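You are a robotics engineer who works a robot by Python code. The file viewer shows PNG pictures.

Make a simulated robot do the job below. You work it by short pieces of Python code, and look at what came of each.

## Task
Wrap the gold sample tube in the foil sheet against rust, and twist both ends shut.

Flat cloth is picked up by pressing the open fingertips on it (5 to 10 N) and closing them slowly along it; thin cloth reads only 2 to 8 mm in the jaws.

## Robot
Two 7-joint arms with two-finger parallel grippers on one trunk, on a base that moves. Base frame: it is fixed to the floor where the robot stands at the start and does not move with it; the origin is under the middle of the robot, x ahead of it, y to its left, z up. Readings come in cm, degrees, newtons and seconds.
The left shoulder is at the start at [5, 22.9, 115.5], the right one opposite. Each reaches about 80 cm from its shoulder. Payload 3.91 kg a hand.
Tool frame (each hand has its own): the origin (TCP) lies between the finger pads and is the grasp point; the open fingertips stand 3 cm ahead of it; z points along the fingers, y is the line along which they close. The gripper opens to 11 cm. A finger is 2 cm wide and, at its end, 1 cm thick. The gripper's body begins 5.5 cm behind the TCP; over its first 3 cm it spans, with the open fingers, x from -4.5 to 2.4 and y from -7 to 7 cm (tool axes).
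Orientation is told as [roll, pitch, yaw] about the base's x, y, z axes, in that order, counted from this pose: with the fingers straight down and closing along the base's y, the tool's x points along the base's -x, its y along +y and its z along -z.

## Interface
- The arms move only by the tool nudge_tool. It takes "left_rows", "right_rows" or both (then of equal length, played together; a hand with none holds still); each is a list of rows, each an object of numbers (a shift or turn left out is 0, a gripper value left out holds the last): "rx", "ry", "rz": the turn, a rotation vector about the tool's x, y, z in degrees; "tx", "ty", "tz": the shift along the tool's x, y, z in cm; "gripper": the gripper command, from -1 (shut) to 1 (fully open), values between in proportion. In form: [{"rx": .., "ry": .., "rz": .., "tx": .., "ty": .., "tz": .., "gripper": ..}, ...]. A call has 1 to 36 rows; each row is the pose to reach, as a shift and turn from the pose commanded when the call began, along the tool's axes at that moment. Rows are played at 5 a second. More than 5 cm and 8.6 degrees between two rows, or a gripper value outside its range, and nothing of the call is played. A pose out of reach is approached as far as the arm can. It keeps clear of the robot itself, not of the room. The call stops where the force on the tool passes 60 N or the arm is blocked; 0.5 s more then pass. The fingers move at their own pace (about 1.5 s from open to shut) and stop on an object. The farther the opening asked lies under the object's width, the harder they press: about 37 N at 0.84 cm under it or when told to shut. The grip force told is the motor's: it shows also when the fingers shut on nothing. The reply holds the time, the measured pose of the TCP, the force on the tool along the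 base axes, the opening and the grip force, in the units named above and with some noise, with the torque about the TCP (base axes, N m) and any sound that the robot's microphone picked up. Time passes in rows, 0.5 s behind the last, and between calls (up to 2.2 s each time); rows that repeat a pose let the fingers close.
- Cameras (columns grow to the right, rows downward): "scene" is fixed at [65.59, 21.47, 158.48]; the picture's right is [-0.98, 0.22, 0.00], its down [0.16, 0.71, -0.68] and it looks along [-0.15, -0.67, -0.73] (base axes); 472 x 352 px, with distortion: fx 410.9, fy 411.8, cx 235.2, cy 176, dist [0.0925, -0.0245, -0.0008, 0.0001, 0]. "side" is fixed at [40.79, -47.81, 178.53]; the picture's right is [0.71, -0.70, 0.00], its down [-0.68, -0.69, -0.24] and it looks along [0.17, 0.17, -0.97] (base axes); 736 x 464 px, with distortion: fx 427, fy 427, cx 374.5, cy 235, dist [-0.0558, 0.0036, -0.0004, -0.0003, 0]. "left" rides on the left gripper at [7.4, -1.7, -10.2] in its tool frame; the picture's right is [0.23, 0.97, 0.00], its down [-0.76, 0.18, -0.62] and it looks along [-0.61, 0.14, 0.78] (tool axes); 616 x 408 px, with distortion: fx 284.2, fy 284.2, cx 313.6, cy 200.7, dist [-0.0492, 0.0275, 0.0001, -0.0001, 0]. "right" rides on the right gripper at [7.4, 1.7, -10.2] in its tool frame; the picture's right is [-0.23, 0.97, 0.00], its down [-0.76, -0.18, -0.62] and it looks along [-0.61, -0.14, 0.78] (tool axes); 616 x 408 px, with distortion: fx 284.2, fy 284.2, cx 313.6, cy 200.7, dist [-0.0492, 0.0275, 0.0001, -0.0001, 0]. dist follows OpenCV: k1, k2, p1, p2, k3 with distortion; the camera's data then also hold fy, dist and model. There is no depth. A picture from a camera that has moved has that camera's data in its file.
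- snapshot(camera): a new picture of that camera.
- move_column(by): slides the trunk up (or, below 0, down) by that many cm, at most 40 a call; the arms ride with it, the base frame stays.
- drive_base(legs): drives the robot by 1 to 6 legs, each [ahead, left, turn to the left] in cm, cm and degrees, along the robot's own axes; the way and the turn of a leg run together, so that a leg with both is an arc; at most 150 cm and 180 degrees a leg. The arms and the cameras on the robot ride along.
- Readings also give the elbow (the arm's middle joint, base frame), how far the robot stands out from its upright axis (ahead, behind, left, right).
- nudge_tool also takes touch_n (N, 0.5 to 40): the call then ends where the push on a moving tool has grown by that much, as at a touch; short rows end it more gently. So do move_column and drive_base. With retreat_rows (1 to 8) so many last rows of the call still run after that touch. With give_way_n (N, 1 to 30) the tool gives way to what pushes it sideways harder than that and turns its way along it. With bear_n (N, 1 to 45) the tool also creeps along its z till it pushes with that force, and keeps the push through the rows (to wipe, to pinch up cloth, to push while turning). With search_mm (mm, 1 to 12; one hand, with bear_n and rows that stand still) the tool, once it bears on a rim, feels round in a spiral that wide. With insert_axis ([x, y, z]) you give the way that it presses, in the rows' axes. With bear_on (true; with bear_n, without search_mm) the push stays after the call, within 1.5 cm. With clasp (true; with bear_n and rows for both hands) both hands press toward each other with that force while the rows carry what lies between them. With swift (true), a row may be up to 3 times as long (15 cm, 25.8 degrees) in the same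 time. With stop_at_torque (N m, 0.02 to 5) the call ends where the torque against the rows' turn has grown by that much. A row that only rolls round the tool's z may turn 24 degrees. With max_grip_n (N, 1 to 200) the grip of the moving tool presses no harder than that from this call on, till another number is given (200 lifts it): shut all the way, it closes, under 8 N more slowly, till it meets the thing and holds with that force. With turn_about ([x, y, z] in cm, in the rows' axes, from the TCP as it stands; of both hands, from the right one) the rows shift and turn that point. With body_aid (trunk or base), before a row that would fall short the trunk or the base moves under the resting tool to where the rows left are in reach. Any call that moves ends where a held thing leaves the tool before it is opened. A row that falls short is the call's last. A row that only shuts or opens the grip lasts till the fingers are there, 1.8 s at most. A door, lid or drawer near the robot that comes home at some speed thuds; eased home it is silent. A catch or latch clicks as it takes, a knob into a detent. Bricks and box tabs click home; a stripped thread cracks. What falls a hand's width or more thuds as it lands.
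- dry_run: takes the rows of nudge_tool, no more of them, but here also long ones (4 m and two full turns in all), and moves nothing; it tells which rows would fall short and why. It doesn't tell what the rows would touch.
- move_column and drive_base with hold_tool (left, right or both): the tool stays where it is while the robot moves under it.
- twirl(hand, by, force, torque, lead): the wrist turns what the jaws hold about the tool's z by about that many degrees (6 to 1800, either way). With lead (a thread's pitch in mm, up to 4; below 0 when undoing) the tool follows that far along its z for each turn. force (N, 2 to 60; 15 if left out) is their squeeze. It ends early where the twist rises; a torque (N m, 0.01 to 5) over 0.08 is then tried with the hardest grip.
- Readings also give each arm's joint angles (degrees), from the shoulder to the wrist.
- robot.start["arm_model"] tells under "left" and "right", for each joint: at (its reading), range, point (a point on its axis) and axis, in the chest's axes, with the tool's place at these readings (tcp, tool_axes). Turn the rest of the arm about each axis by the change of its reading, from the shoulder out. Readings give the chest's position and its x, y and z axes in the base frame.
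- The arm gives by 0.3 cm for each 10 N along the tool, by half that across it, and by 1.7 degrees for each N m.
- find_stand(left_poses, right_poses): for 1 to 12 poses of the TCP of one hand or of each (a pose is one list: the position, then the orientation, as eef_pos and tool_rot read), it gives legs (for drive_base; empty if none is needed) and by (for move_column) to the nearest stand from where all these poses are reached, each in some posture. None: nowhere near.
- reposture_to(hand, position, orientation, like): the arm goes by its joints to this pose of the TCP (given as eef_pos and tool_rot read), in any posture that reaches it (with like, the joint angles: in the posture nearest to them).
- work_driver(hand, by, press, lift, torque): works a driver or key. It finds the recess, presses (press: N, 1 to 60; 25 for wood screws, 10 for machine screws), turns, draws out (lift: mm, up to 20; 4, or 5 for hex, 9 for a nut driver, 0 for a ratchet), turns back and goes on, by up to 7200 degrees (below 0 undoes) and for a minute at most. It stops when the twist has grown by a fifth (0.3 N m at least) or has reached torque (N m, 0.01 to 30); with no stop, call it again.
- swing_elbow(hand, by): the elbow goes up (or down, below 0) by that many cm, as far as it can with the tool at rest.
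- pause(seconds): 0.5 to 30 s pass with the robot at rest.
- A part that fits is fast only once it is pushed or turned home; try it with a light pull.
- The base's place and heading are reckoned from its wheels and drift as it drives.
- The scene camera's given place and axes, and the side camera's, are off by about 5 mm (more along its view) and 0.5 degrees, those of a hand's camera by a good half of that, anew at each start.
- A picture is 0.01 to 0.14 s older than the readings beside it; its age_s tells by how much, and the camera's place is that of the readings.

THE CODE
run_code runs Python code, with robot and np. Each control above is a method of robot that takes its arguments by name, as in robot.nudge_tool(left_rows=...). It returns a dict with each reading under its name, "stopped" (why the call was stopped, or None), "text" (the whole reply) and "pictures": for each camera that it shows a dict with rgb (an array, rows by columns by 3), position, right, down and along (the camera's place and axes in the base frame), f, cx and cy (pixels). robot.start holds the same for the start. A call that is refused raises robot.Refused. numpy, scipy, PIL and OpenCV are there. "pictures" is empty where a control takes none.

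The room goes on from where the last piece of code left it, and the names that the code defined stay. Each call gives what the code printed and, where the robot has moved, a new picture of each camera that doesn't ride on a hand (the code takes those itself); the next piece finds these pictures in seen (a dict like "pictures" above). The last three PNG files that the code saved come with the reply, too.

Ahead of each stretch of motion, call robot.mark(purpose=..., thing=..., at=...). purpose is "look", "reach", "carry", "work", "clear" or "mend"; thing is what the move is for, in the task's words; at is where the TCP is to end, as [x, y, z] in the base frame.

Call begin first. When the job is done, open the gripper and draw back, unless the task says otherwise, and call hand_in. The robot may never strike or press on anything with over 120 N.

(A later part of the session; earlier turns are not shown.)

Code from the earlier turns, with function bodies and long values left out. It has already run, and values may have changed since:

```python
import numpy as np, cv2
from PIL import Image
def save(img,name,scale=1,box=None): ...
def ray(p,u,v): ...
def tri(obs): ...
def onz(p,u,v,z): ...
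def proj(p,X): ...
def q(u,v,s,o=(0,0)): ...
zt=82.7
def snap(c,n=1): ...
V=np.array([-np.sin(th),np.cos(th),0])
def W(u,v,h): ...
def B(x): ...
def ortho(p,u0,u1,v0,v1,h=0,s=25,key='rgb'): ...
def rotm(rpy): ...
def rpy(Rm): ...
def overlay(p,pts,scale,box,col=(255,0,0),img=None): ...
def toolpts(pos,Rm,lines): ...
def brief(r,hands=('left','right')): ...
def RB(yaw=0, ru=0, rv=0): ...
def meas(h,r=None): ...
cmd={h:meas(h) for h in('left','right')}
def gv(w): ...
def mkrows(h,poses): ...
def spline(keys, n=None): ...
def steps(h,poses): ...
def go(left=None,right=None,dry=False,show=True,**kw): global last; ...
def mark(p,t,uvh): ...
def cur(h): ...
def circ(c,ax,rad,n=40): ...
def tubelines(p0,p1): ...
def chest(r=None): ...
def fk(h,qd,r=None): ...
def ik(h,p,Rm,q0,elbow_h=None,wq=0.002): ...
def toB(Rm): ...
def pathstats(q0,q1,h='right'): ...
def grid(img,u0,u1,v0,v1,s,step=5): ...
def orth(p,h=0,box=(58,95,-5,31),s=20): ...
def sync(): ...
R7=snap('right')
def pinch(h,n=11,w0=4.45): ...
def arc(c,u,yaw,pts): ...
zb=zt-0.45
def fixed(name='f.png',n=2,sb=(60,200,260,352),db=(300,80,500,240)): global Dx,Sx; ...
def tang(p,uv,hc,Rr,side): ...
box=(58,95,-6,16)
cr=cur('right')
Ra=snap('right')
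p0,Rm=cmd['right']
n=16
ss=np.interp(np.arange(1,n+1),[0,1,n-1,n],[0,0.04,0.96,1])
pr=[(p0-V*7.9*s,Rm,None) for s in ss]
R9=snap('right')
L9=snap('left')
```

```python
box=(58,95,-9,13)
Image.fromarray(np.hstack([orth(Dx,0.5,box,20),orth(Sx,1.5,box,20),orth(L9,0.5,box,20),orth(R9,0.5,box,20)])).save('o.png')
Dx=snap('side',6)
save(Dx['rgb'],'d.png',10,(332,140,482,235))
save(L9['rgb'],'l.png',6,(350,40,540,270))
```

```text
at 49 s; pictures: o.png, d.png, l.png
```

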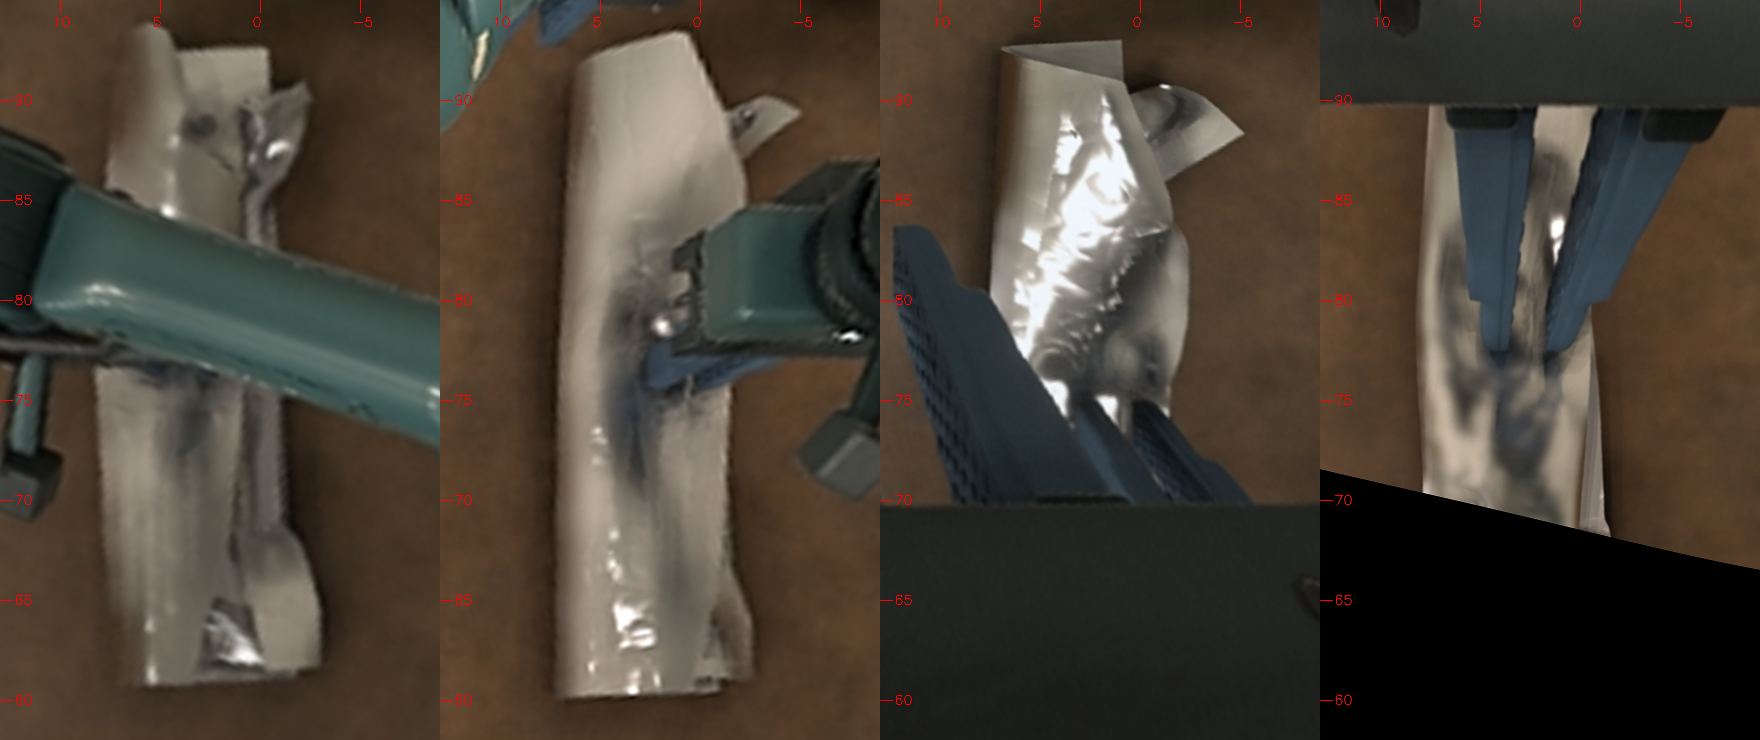

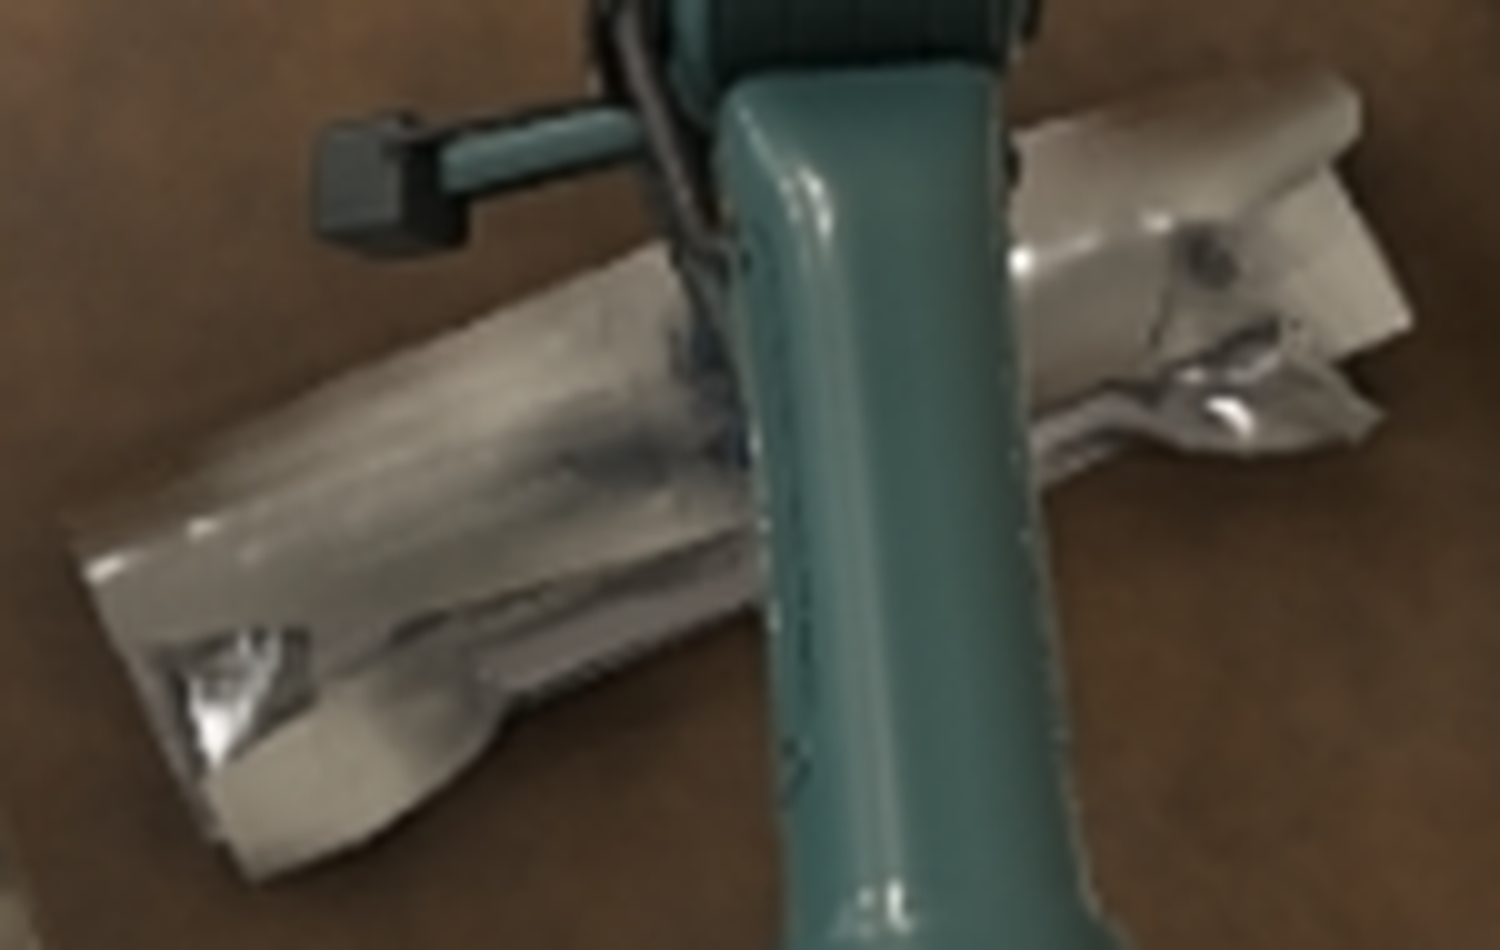

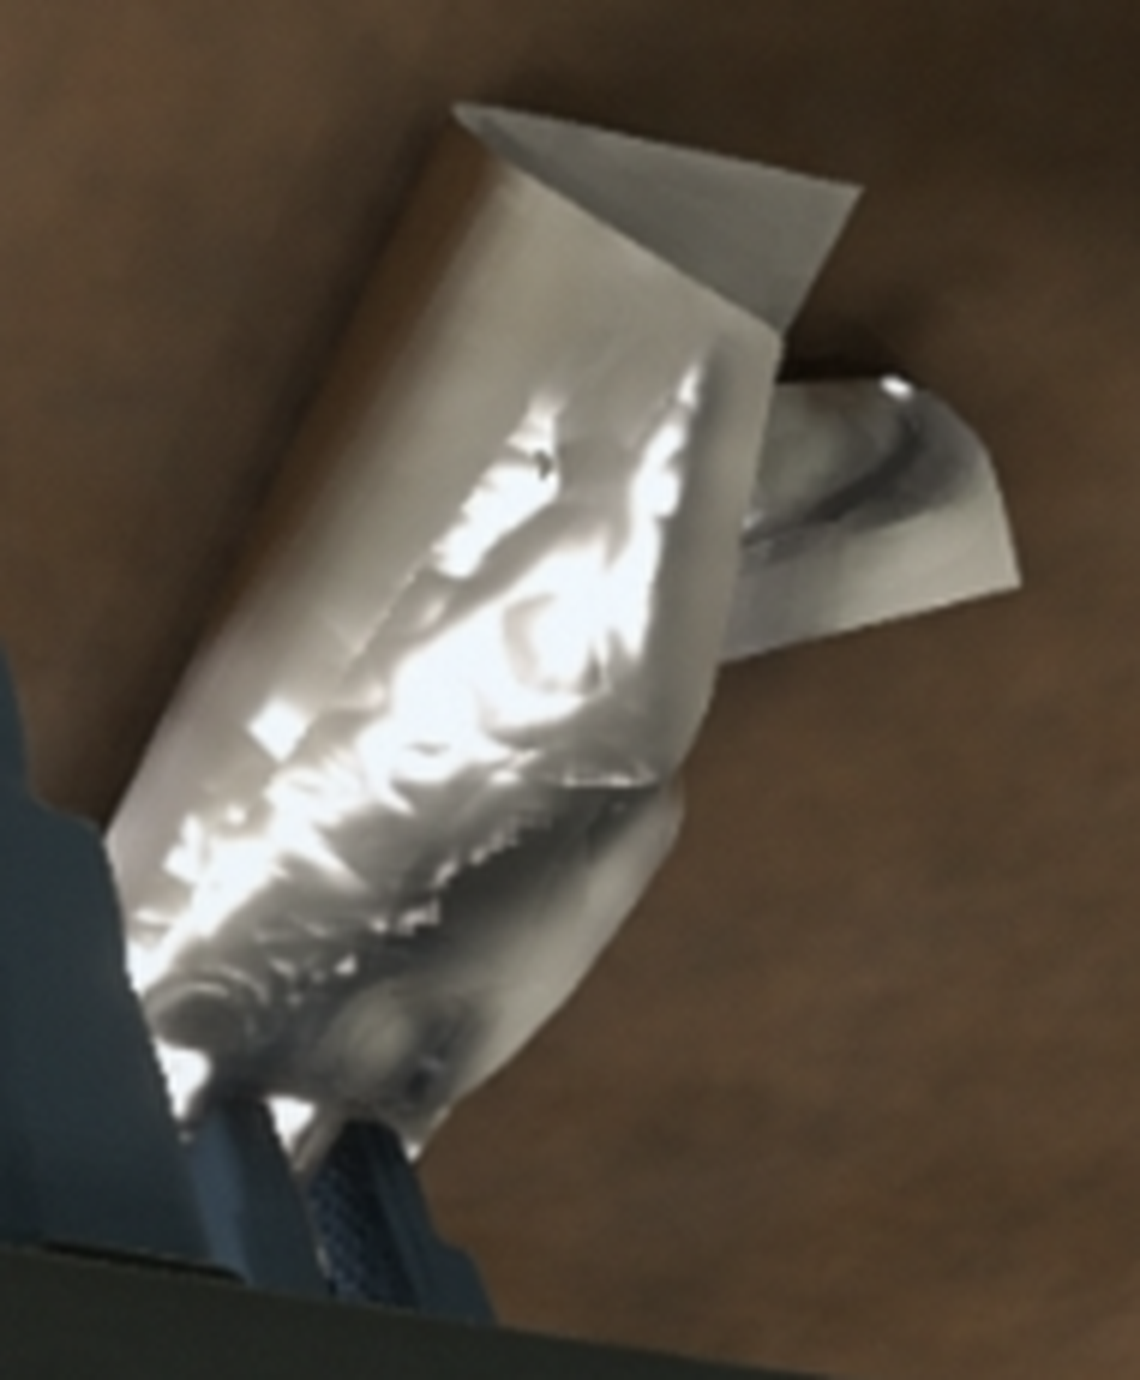

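```python
sync()
p0,Rm=cmd['right']
n=16;ss=np.interp(np.arange(1,n+1),[0,1,n-1,n],[0,0.04,0.96,1])
pr=[(p0+V*8.2*s,Rm,None) for s in ss]
mark('mend','foil sheet',(76.3,10.9,6.2))
r=go(right=pr,bear_n=6)
def look(box=(58,95,-9,16),h=0.5):
    global R9,L9
    R9=snap('right');L9=snap('left')
    Image.fromarray(np.hstack([R9['rgb'],L9['rgb']])).resize((1848,612),Image.LANCZOS).save('h.png');fixed()
    Image.fromarray(np.hstack([orth(p,h,box,18) for p in (Dx,Sx,L9,R9)])).save('o.png')
look()
```

```text
stopped: None clock 52.4
right uvh [76.15 11.04  6.23] rot [-0.1, -0.4, -22.9] F [0.9, 1.2, 6.3] T [-0.09, 0.0, 0.01] w 1.35 g 0.1
   J [77.2, 8.9, -87.5, 85.2, -103.0, 89.4, -103.8] elbow [ 67.2  -17.41  25.88]
  > right joints allow a turn about the tool's z of: [290.0, -70.0]
at 53 s; pictures: scene, side, h.png, f.png, o.png
```

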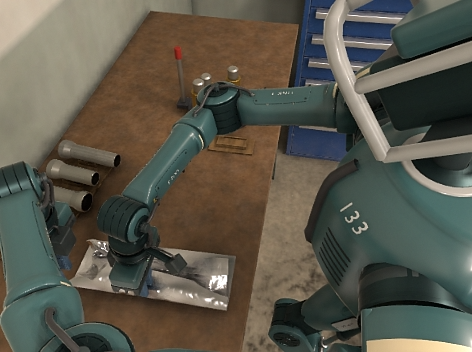

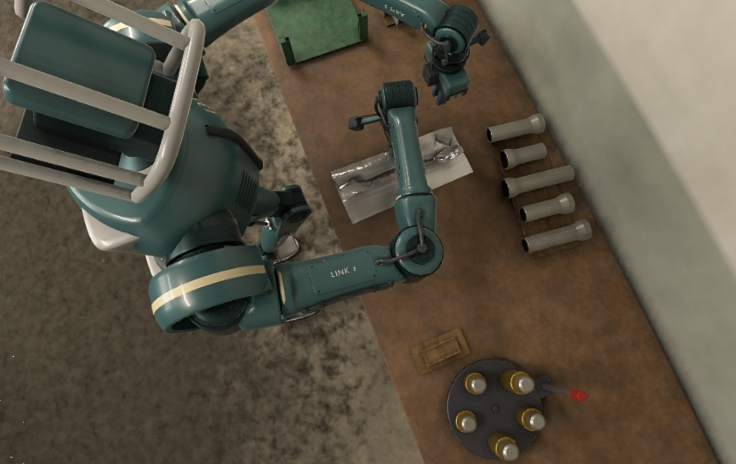

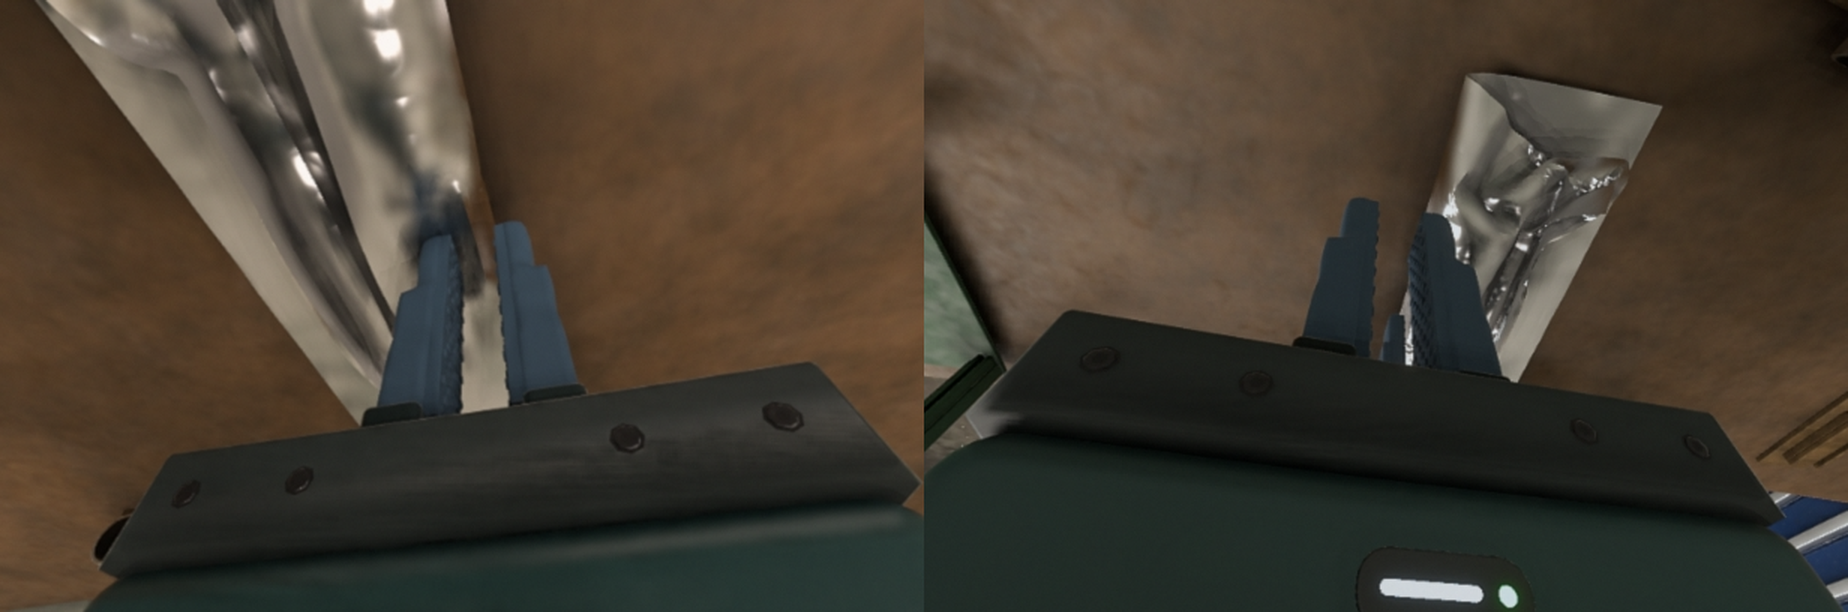

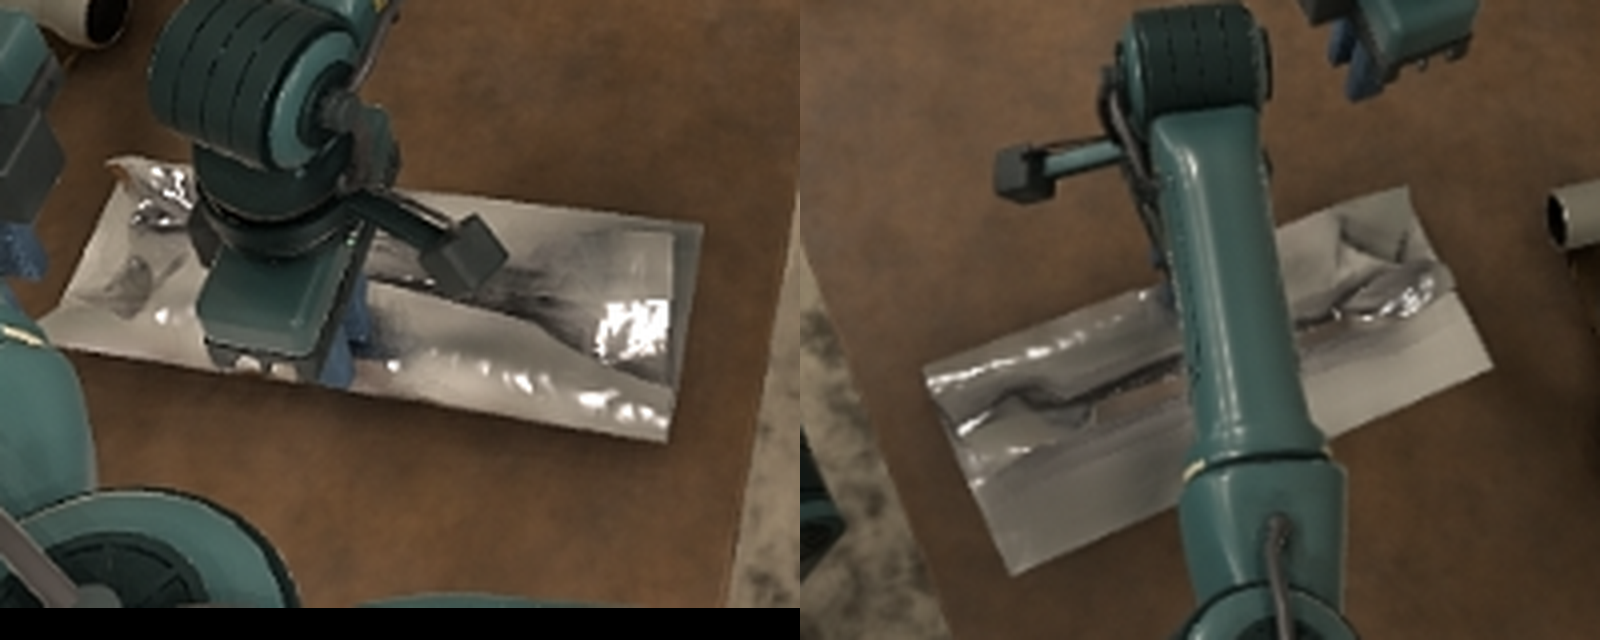

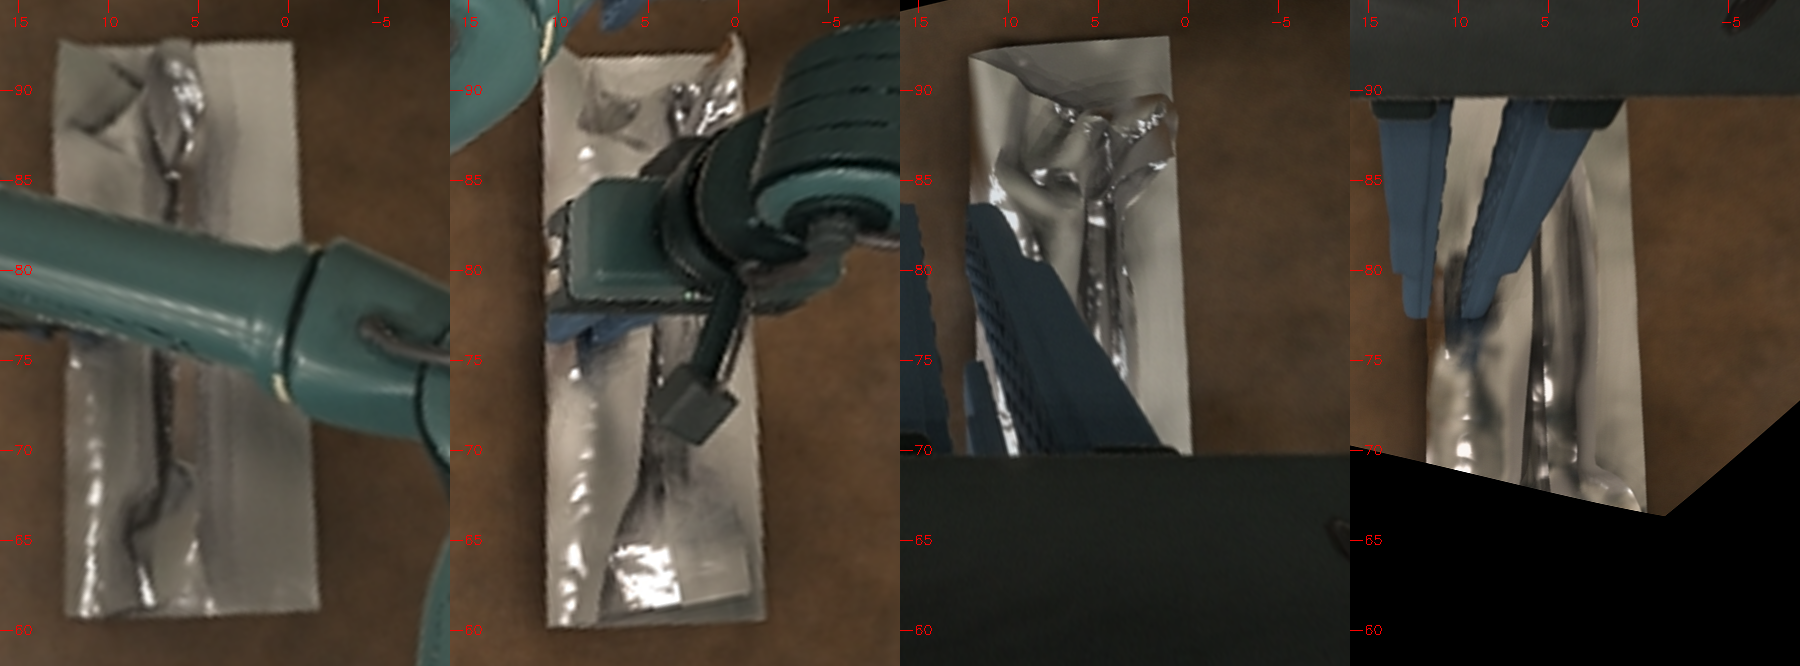

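```python
# fingertip position in the tool frame from the hand camera
pc=dict(position=np.array([7.4,1.7,-10.2]),right=np.array([-0.2277,0.9737,0]),down=np.array([-0.7609,-0.1785,-0.6238]),along=np.array([-0.6076,-0.1414,0.7815]),f=284.2,fy=284.2,cx=313.6,cy=200.7,dist=R7['dist'])
for uv in [(724,288),(540,326),(853,263),(426,349),(455,402)]:
    o,d=ray(pc,*q(*uv,2));print(uv,'at x=1',o+d*(1-o[0])/d[0],'at z=3',o+d*(3-o[2])/d[2])
for hz in (1.0,2.0,3.0):
    print(hz,'ridge R',[B(onz(R9,*q(*uv,1.5),zt+hz))[:2] for uv in [(180,80),(255,200),(340,330)]],'L',[B(onz(L9,*q(uv[0]-924,uv[1],1.5),zt+hz))[:2] for uv in [(1545,238),(1520,300),(1497,338)]])
tl=tubelines(W(68.1,9.0,1.6),W(85.3,9.3,2.15))
Image.fromarray(overlay(R9,tl,3,(0,0,420,300))).save('r.png')
Image.fromarray(overlay(L9,tl,5,(280,30,520,270))).save('l.png')
Dx=snap('side',6)
Image.fromarray(overlay(Dx,tl,10,(325,122,480,230))).save('d.png')
```

```text
(724, 288) at x=1 [1.   2.48 1.57] at z=3 [0.22 2.57 3.  ]
(540, 326) at x=1 [ 1.   -1.95  1.56] at z=3 [ 0.22 -2.39  3.  ]
(853, 263) at x=1 [1.   5.36 1.52] at z=3 [0.19 5.83 3.  ]
(426, 349) at x=1 [ 1.   -4.94  1.61] at z=3 [ 0.25 -5.72  3.  ]
(455, 402) at x=1 [ 1.   -3.51 -0.91] at z=3 [-1.69 -5.71  3.  ]
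1.0 ridge R [array([69.36,  2.69]), array([73.84,  2.84]), array([81.07,  3.26])] L [array([83.96,  4.06]), array([78.75,  3.56]), array([74.79,  3.78])]
2.0 ridge R [array([69.31,  3.34]), array([73.5 ,  3.48]), array([80.26,  3.87])] L [array([84.42,  4.58]), array([79.43,  4.11]), array([75.63,  4.32])]
3.0 ridge R [array([69.27,  4.  ]), array([73.16,  4.13]), array([79.45,  4.49])] L [array([84.89,  5.1 ]), array([80.11,  4.65]), array([76.47,  4.85])]
at 53 s; pictures: r.png, l.png, d.png
```

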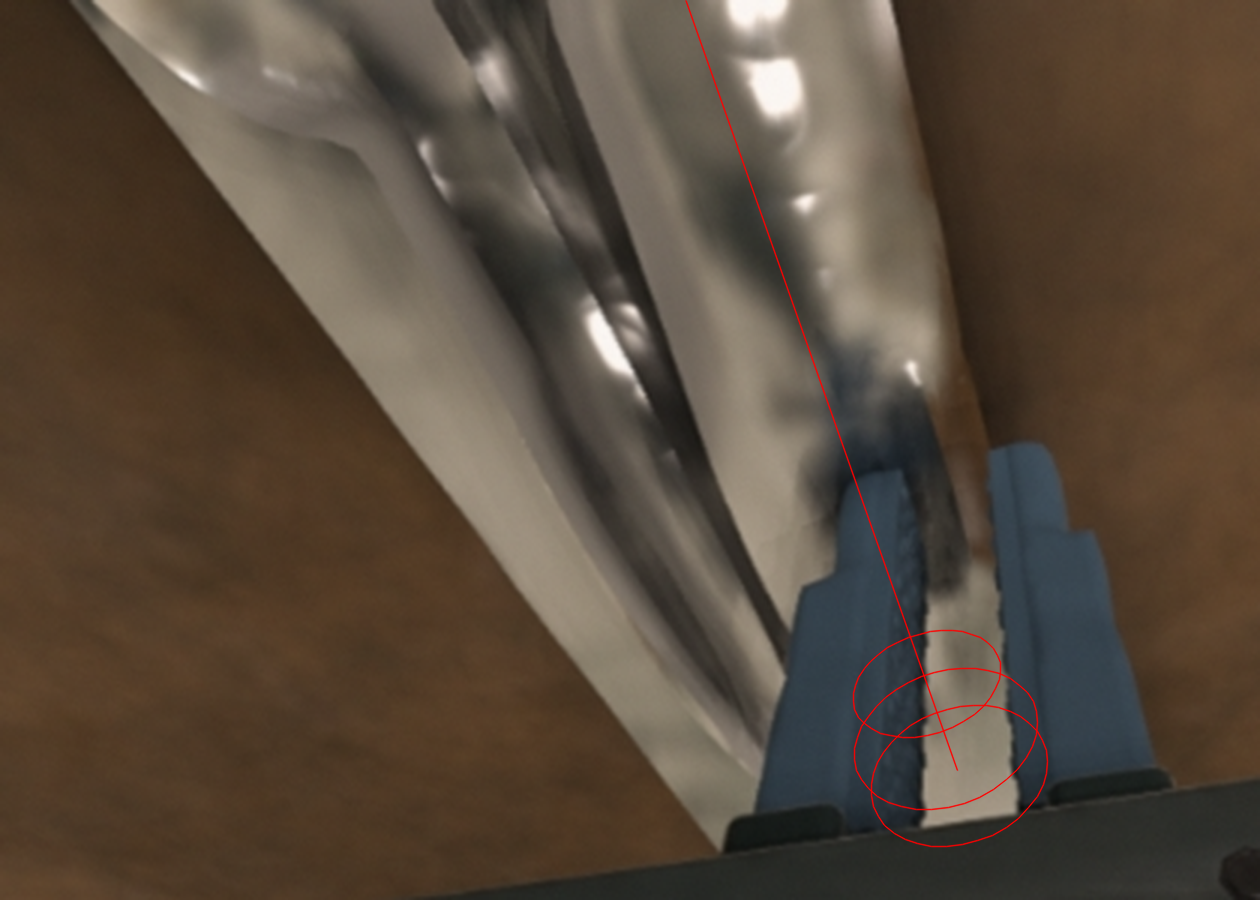

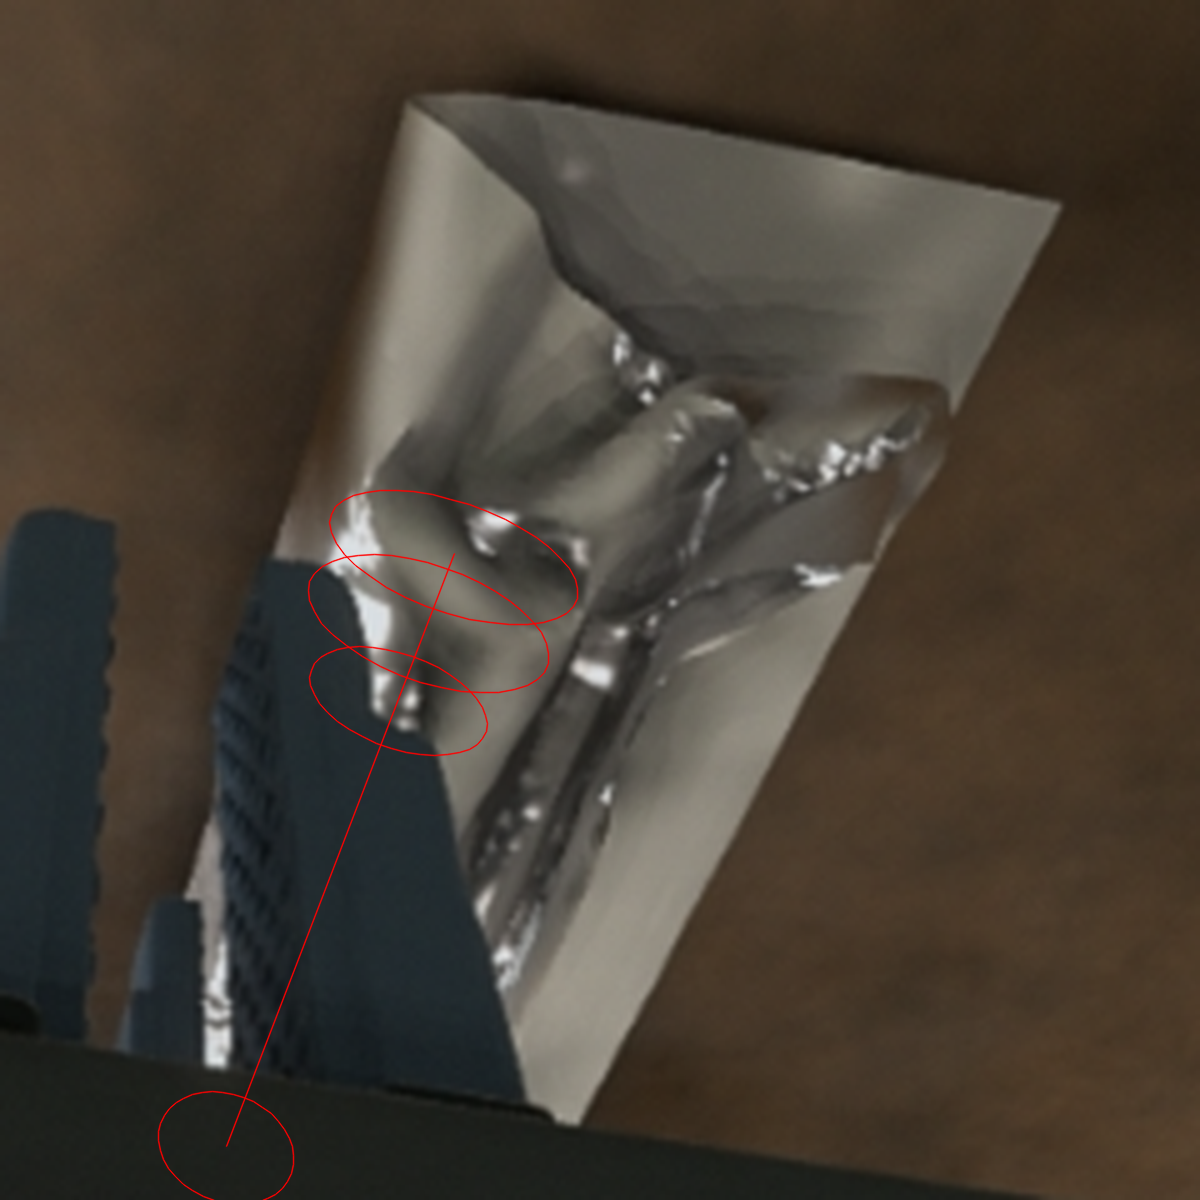

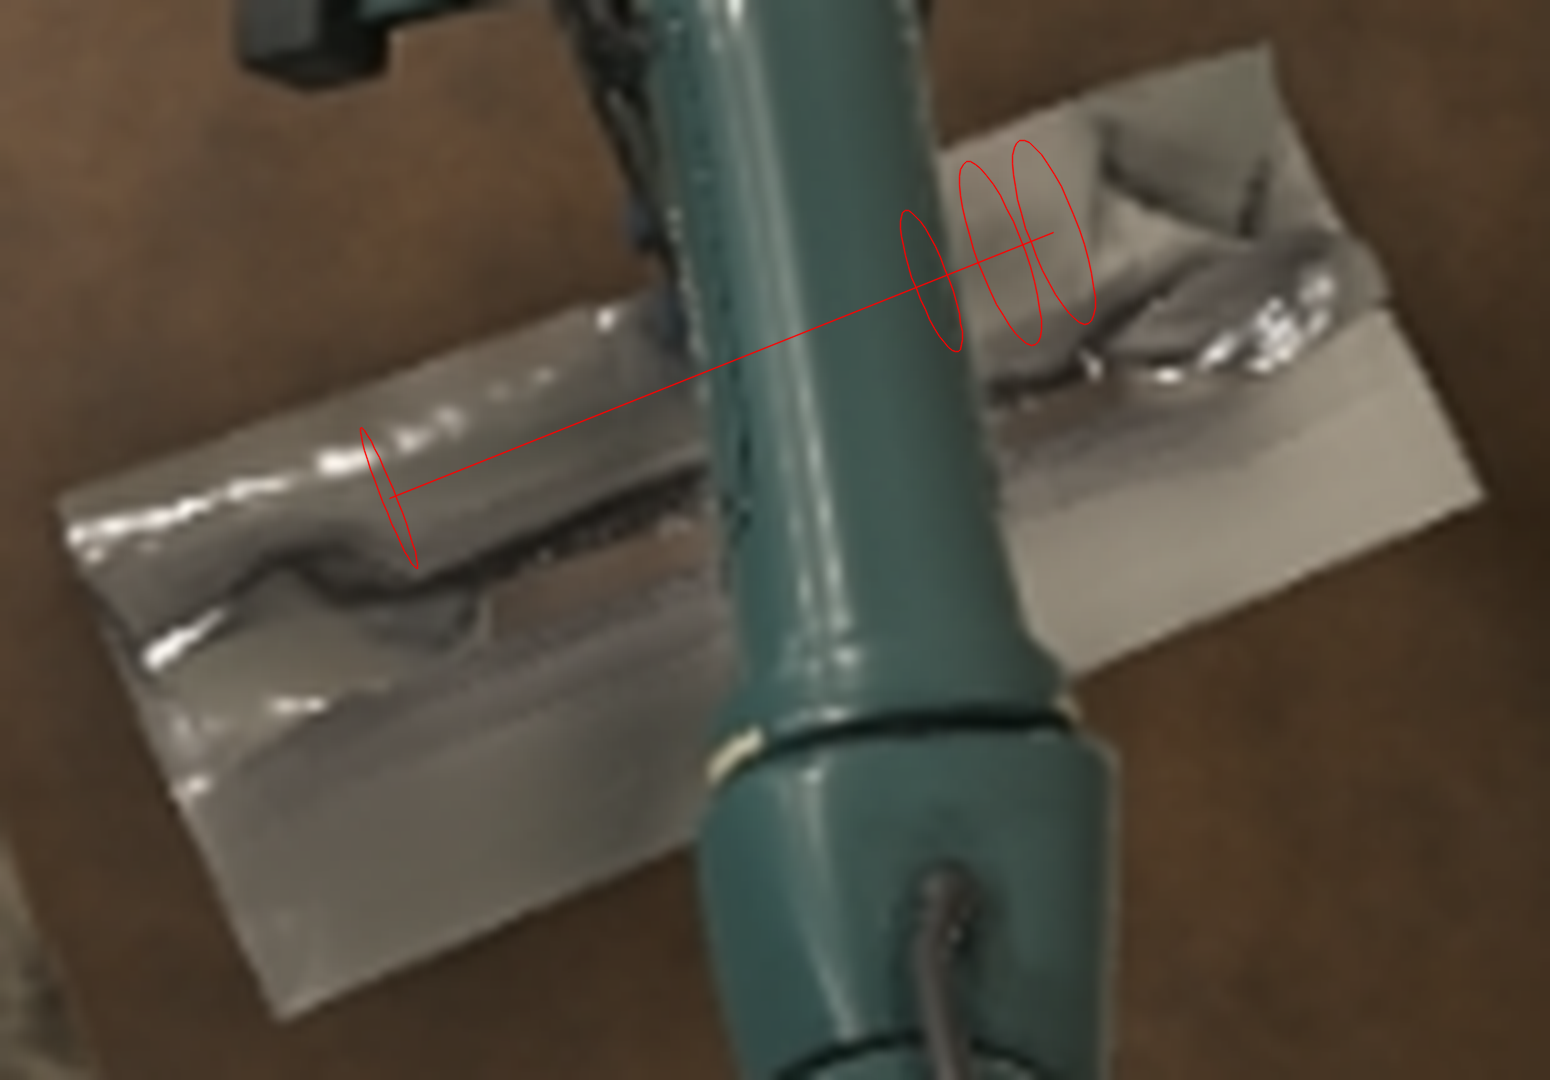

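```python
sync()
cr=cur('right');cl=list(cur('left'));cl[3]%=360
pr=spline([(0,*cr,1.4),(3,75.6,10.6,8.3,0,0,0,3.5),(8,71.6,8.1,8.3,0,0,0,9.4),(14,71.3,7.9,3.75,0,0,0,9.4)])
pl=spline([(0,*cl,1.4),(3,87.6,14,14.3,180,0,0,4),(9,84.3,8.5,8.6,180,0,0,9.6),(14,84.0,8.3,4.0,180,0,0,9.6)])
d=go(pl,pr,dry=True)
if 'every row is in reach' in d['text']:
    mark('reach','foil sheet',(71.3,7.9,3.75))
    r=go(pl,pr)
    R9=snap('right');L9=snap('left')
    save(R9['rgb'],'r.png',2);save(L9['rgb'],'l.png',2)
```

```text
{'left': (np.float64(1.76), np.float64(0.16)), 'right': (np.float64(1.28), np.float64(0.19))}
every row is in reach
stopped: None clock 55.9
left uvh [83.9   8.27  3.85] rot [0.1, 0.3, 157.0] F [-0.4, -0.5, -0.2] T [0.01, 0.01, 0.01] w 9.66 g 0.1
   J [87.0, 6.1, -104.8, 66.5, -86.9, 74.9, 60.1] elbow [67.49 32.42 30.36]
right uvh [71.54  7.89  3.57] rot [0.2, 0.2, -22.9] F [-0.5, -0.9, -0.6] T [0.0, -0.03, 0.02] w 9.42 g 0.0
   J [73.8, 16.6, -90.1, 99.3, -105.9, 87.6, -96.9] elbow [ 65.91 -21.95  24.21]
  > left joints allow a turn about the tool's z of: [230.0, -110.0]
  > right joints allow a turn about the tool's z of: [280.0, -70.0]
at 56 s; pictures: scene, side, r.png, l.png
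```

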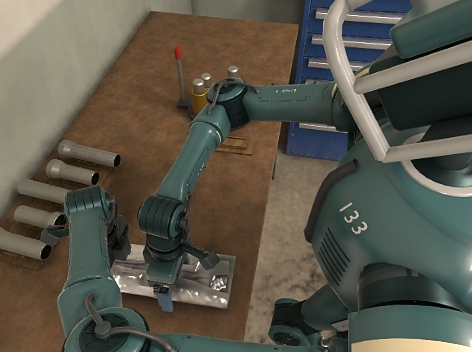

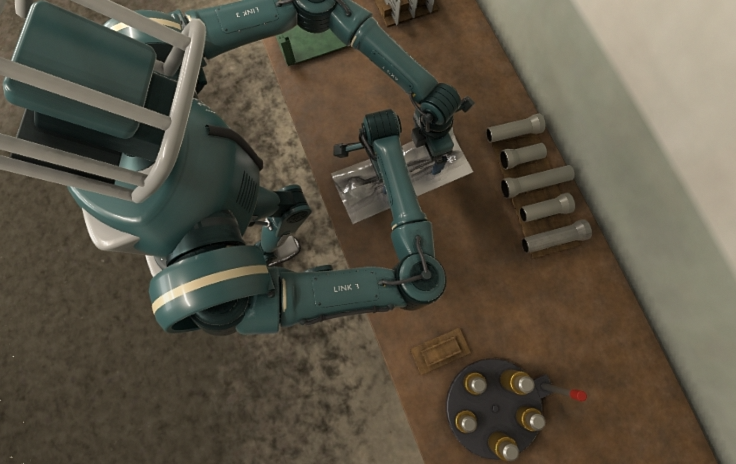

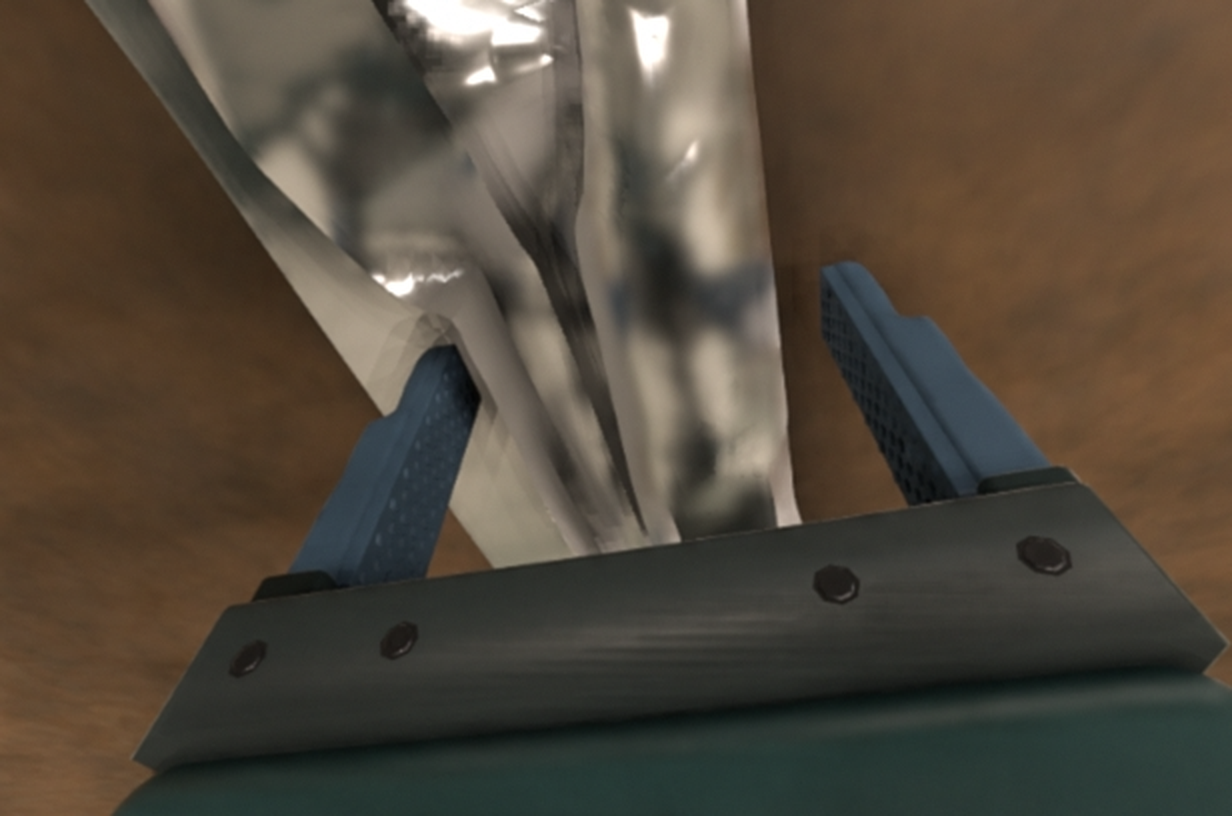

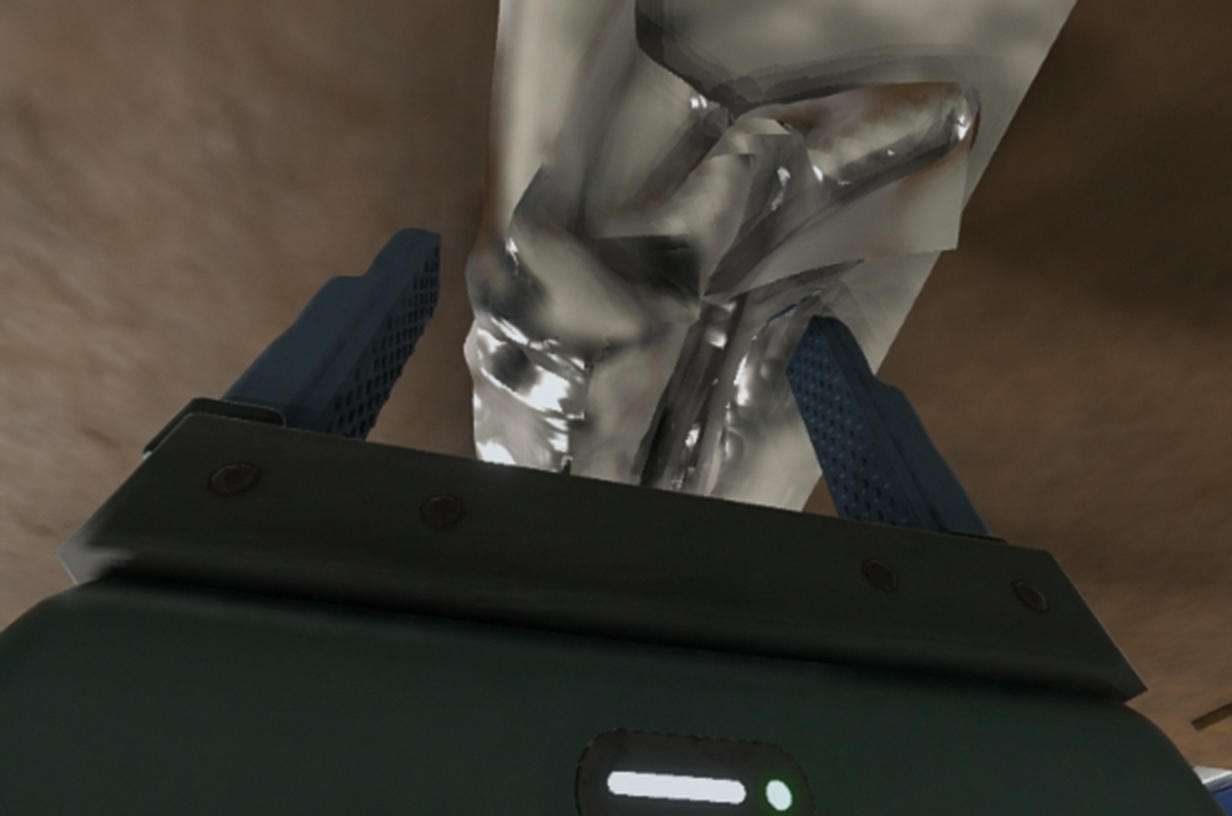

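```python
print(tang(R9,q(775,300,2),1.7,1.95,-1),tang(R9,q(602,330,2),1.7,1.95,1),tang(L9,q(468,280,2),2.2,2.5,-1),tang(L9,q(698,315,2),2.2,2.5,1))
sync()
def closeto(h,dv,w0,w1,n=8):
    p0,Rm=cmd[h];out=[]
    for i in range(1,n+1):
        s=i/n;out.append((p0+V*dv*s,Rm,gv(w0+(w1-w0)*s)))
    return out+[(out[-1][0],Rm,-1)]
vr=cur('right')[1];vl=cur('left')[1]
mark('work','foil sheet',(71.5,9.05,3.6))
r=go(closeto('left',9.3-vl,9.6,5.0),closeto('right',9.05-vr,9.4,4.0),max_grip_n=15)
R9=snap('right');L9=snap('left')
save(R9['rgb'],'r.png',2);save(L9['rgb'],'l.png',2);fixed()
```

```text
[70.97  9.44] [70.82  9.17] [84.96  9.62] [85.36  9.32]
stopped: None clock 59.3
left uvh [83.95  9.22  3.99] rot [0.2, 0.3, 157.1] F [0.5, -1.2, -1.1] T [-0.01, 0.03, 0.07] w 4.77 g 14.3
   J [87.3, 7.8, -104.8, 68.0, -87.0, 74.8, 60.0] elbow [67.68 33.53 30.72]
right uvh [71.29  9.23  3.64] rot [0.3, 0.2, -22.7] F [0.7, 0.0, -0.4] T [0.02, 0.01, 0.0] w 3.7 g 14.4
   J [73.9, 14.5, -90.1, 97.8, -105.8, 87.8, -96.4] elbow [ 66.29 -20.63  24.26]
  > left joints allow a turn about the tool's z of: [230.0, -110.0]
  > right joints allow a turn about the tool's z of: [280.0, -70.0]
at 59 s; pictures: scene, side, r.png, l.png, f.png
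```

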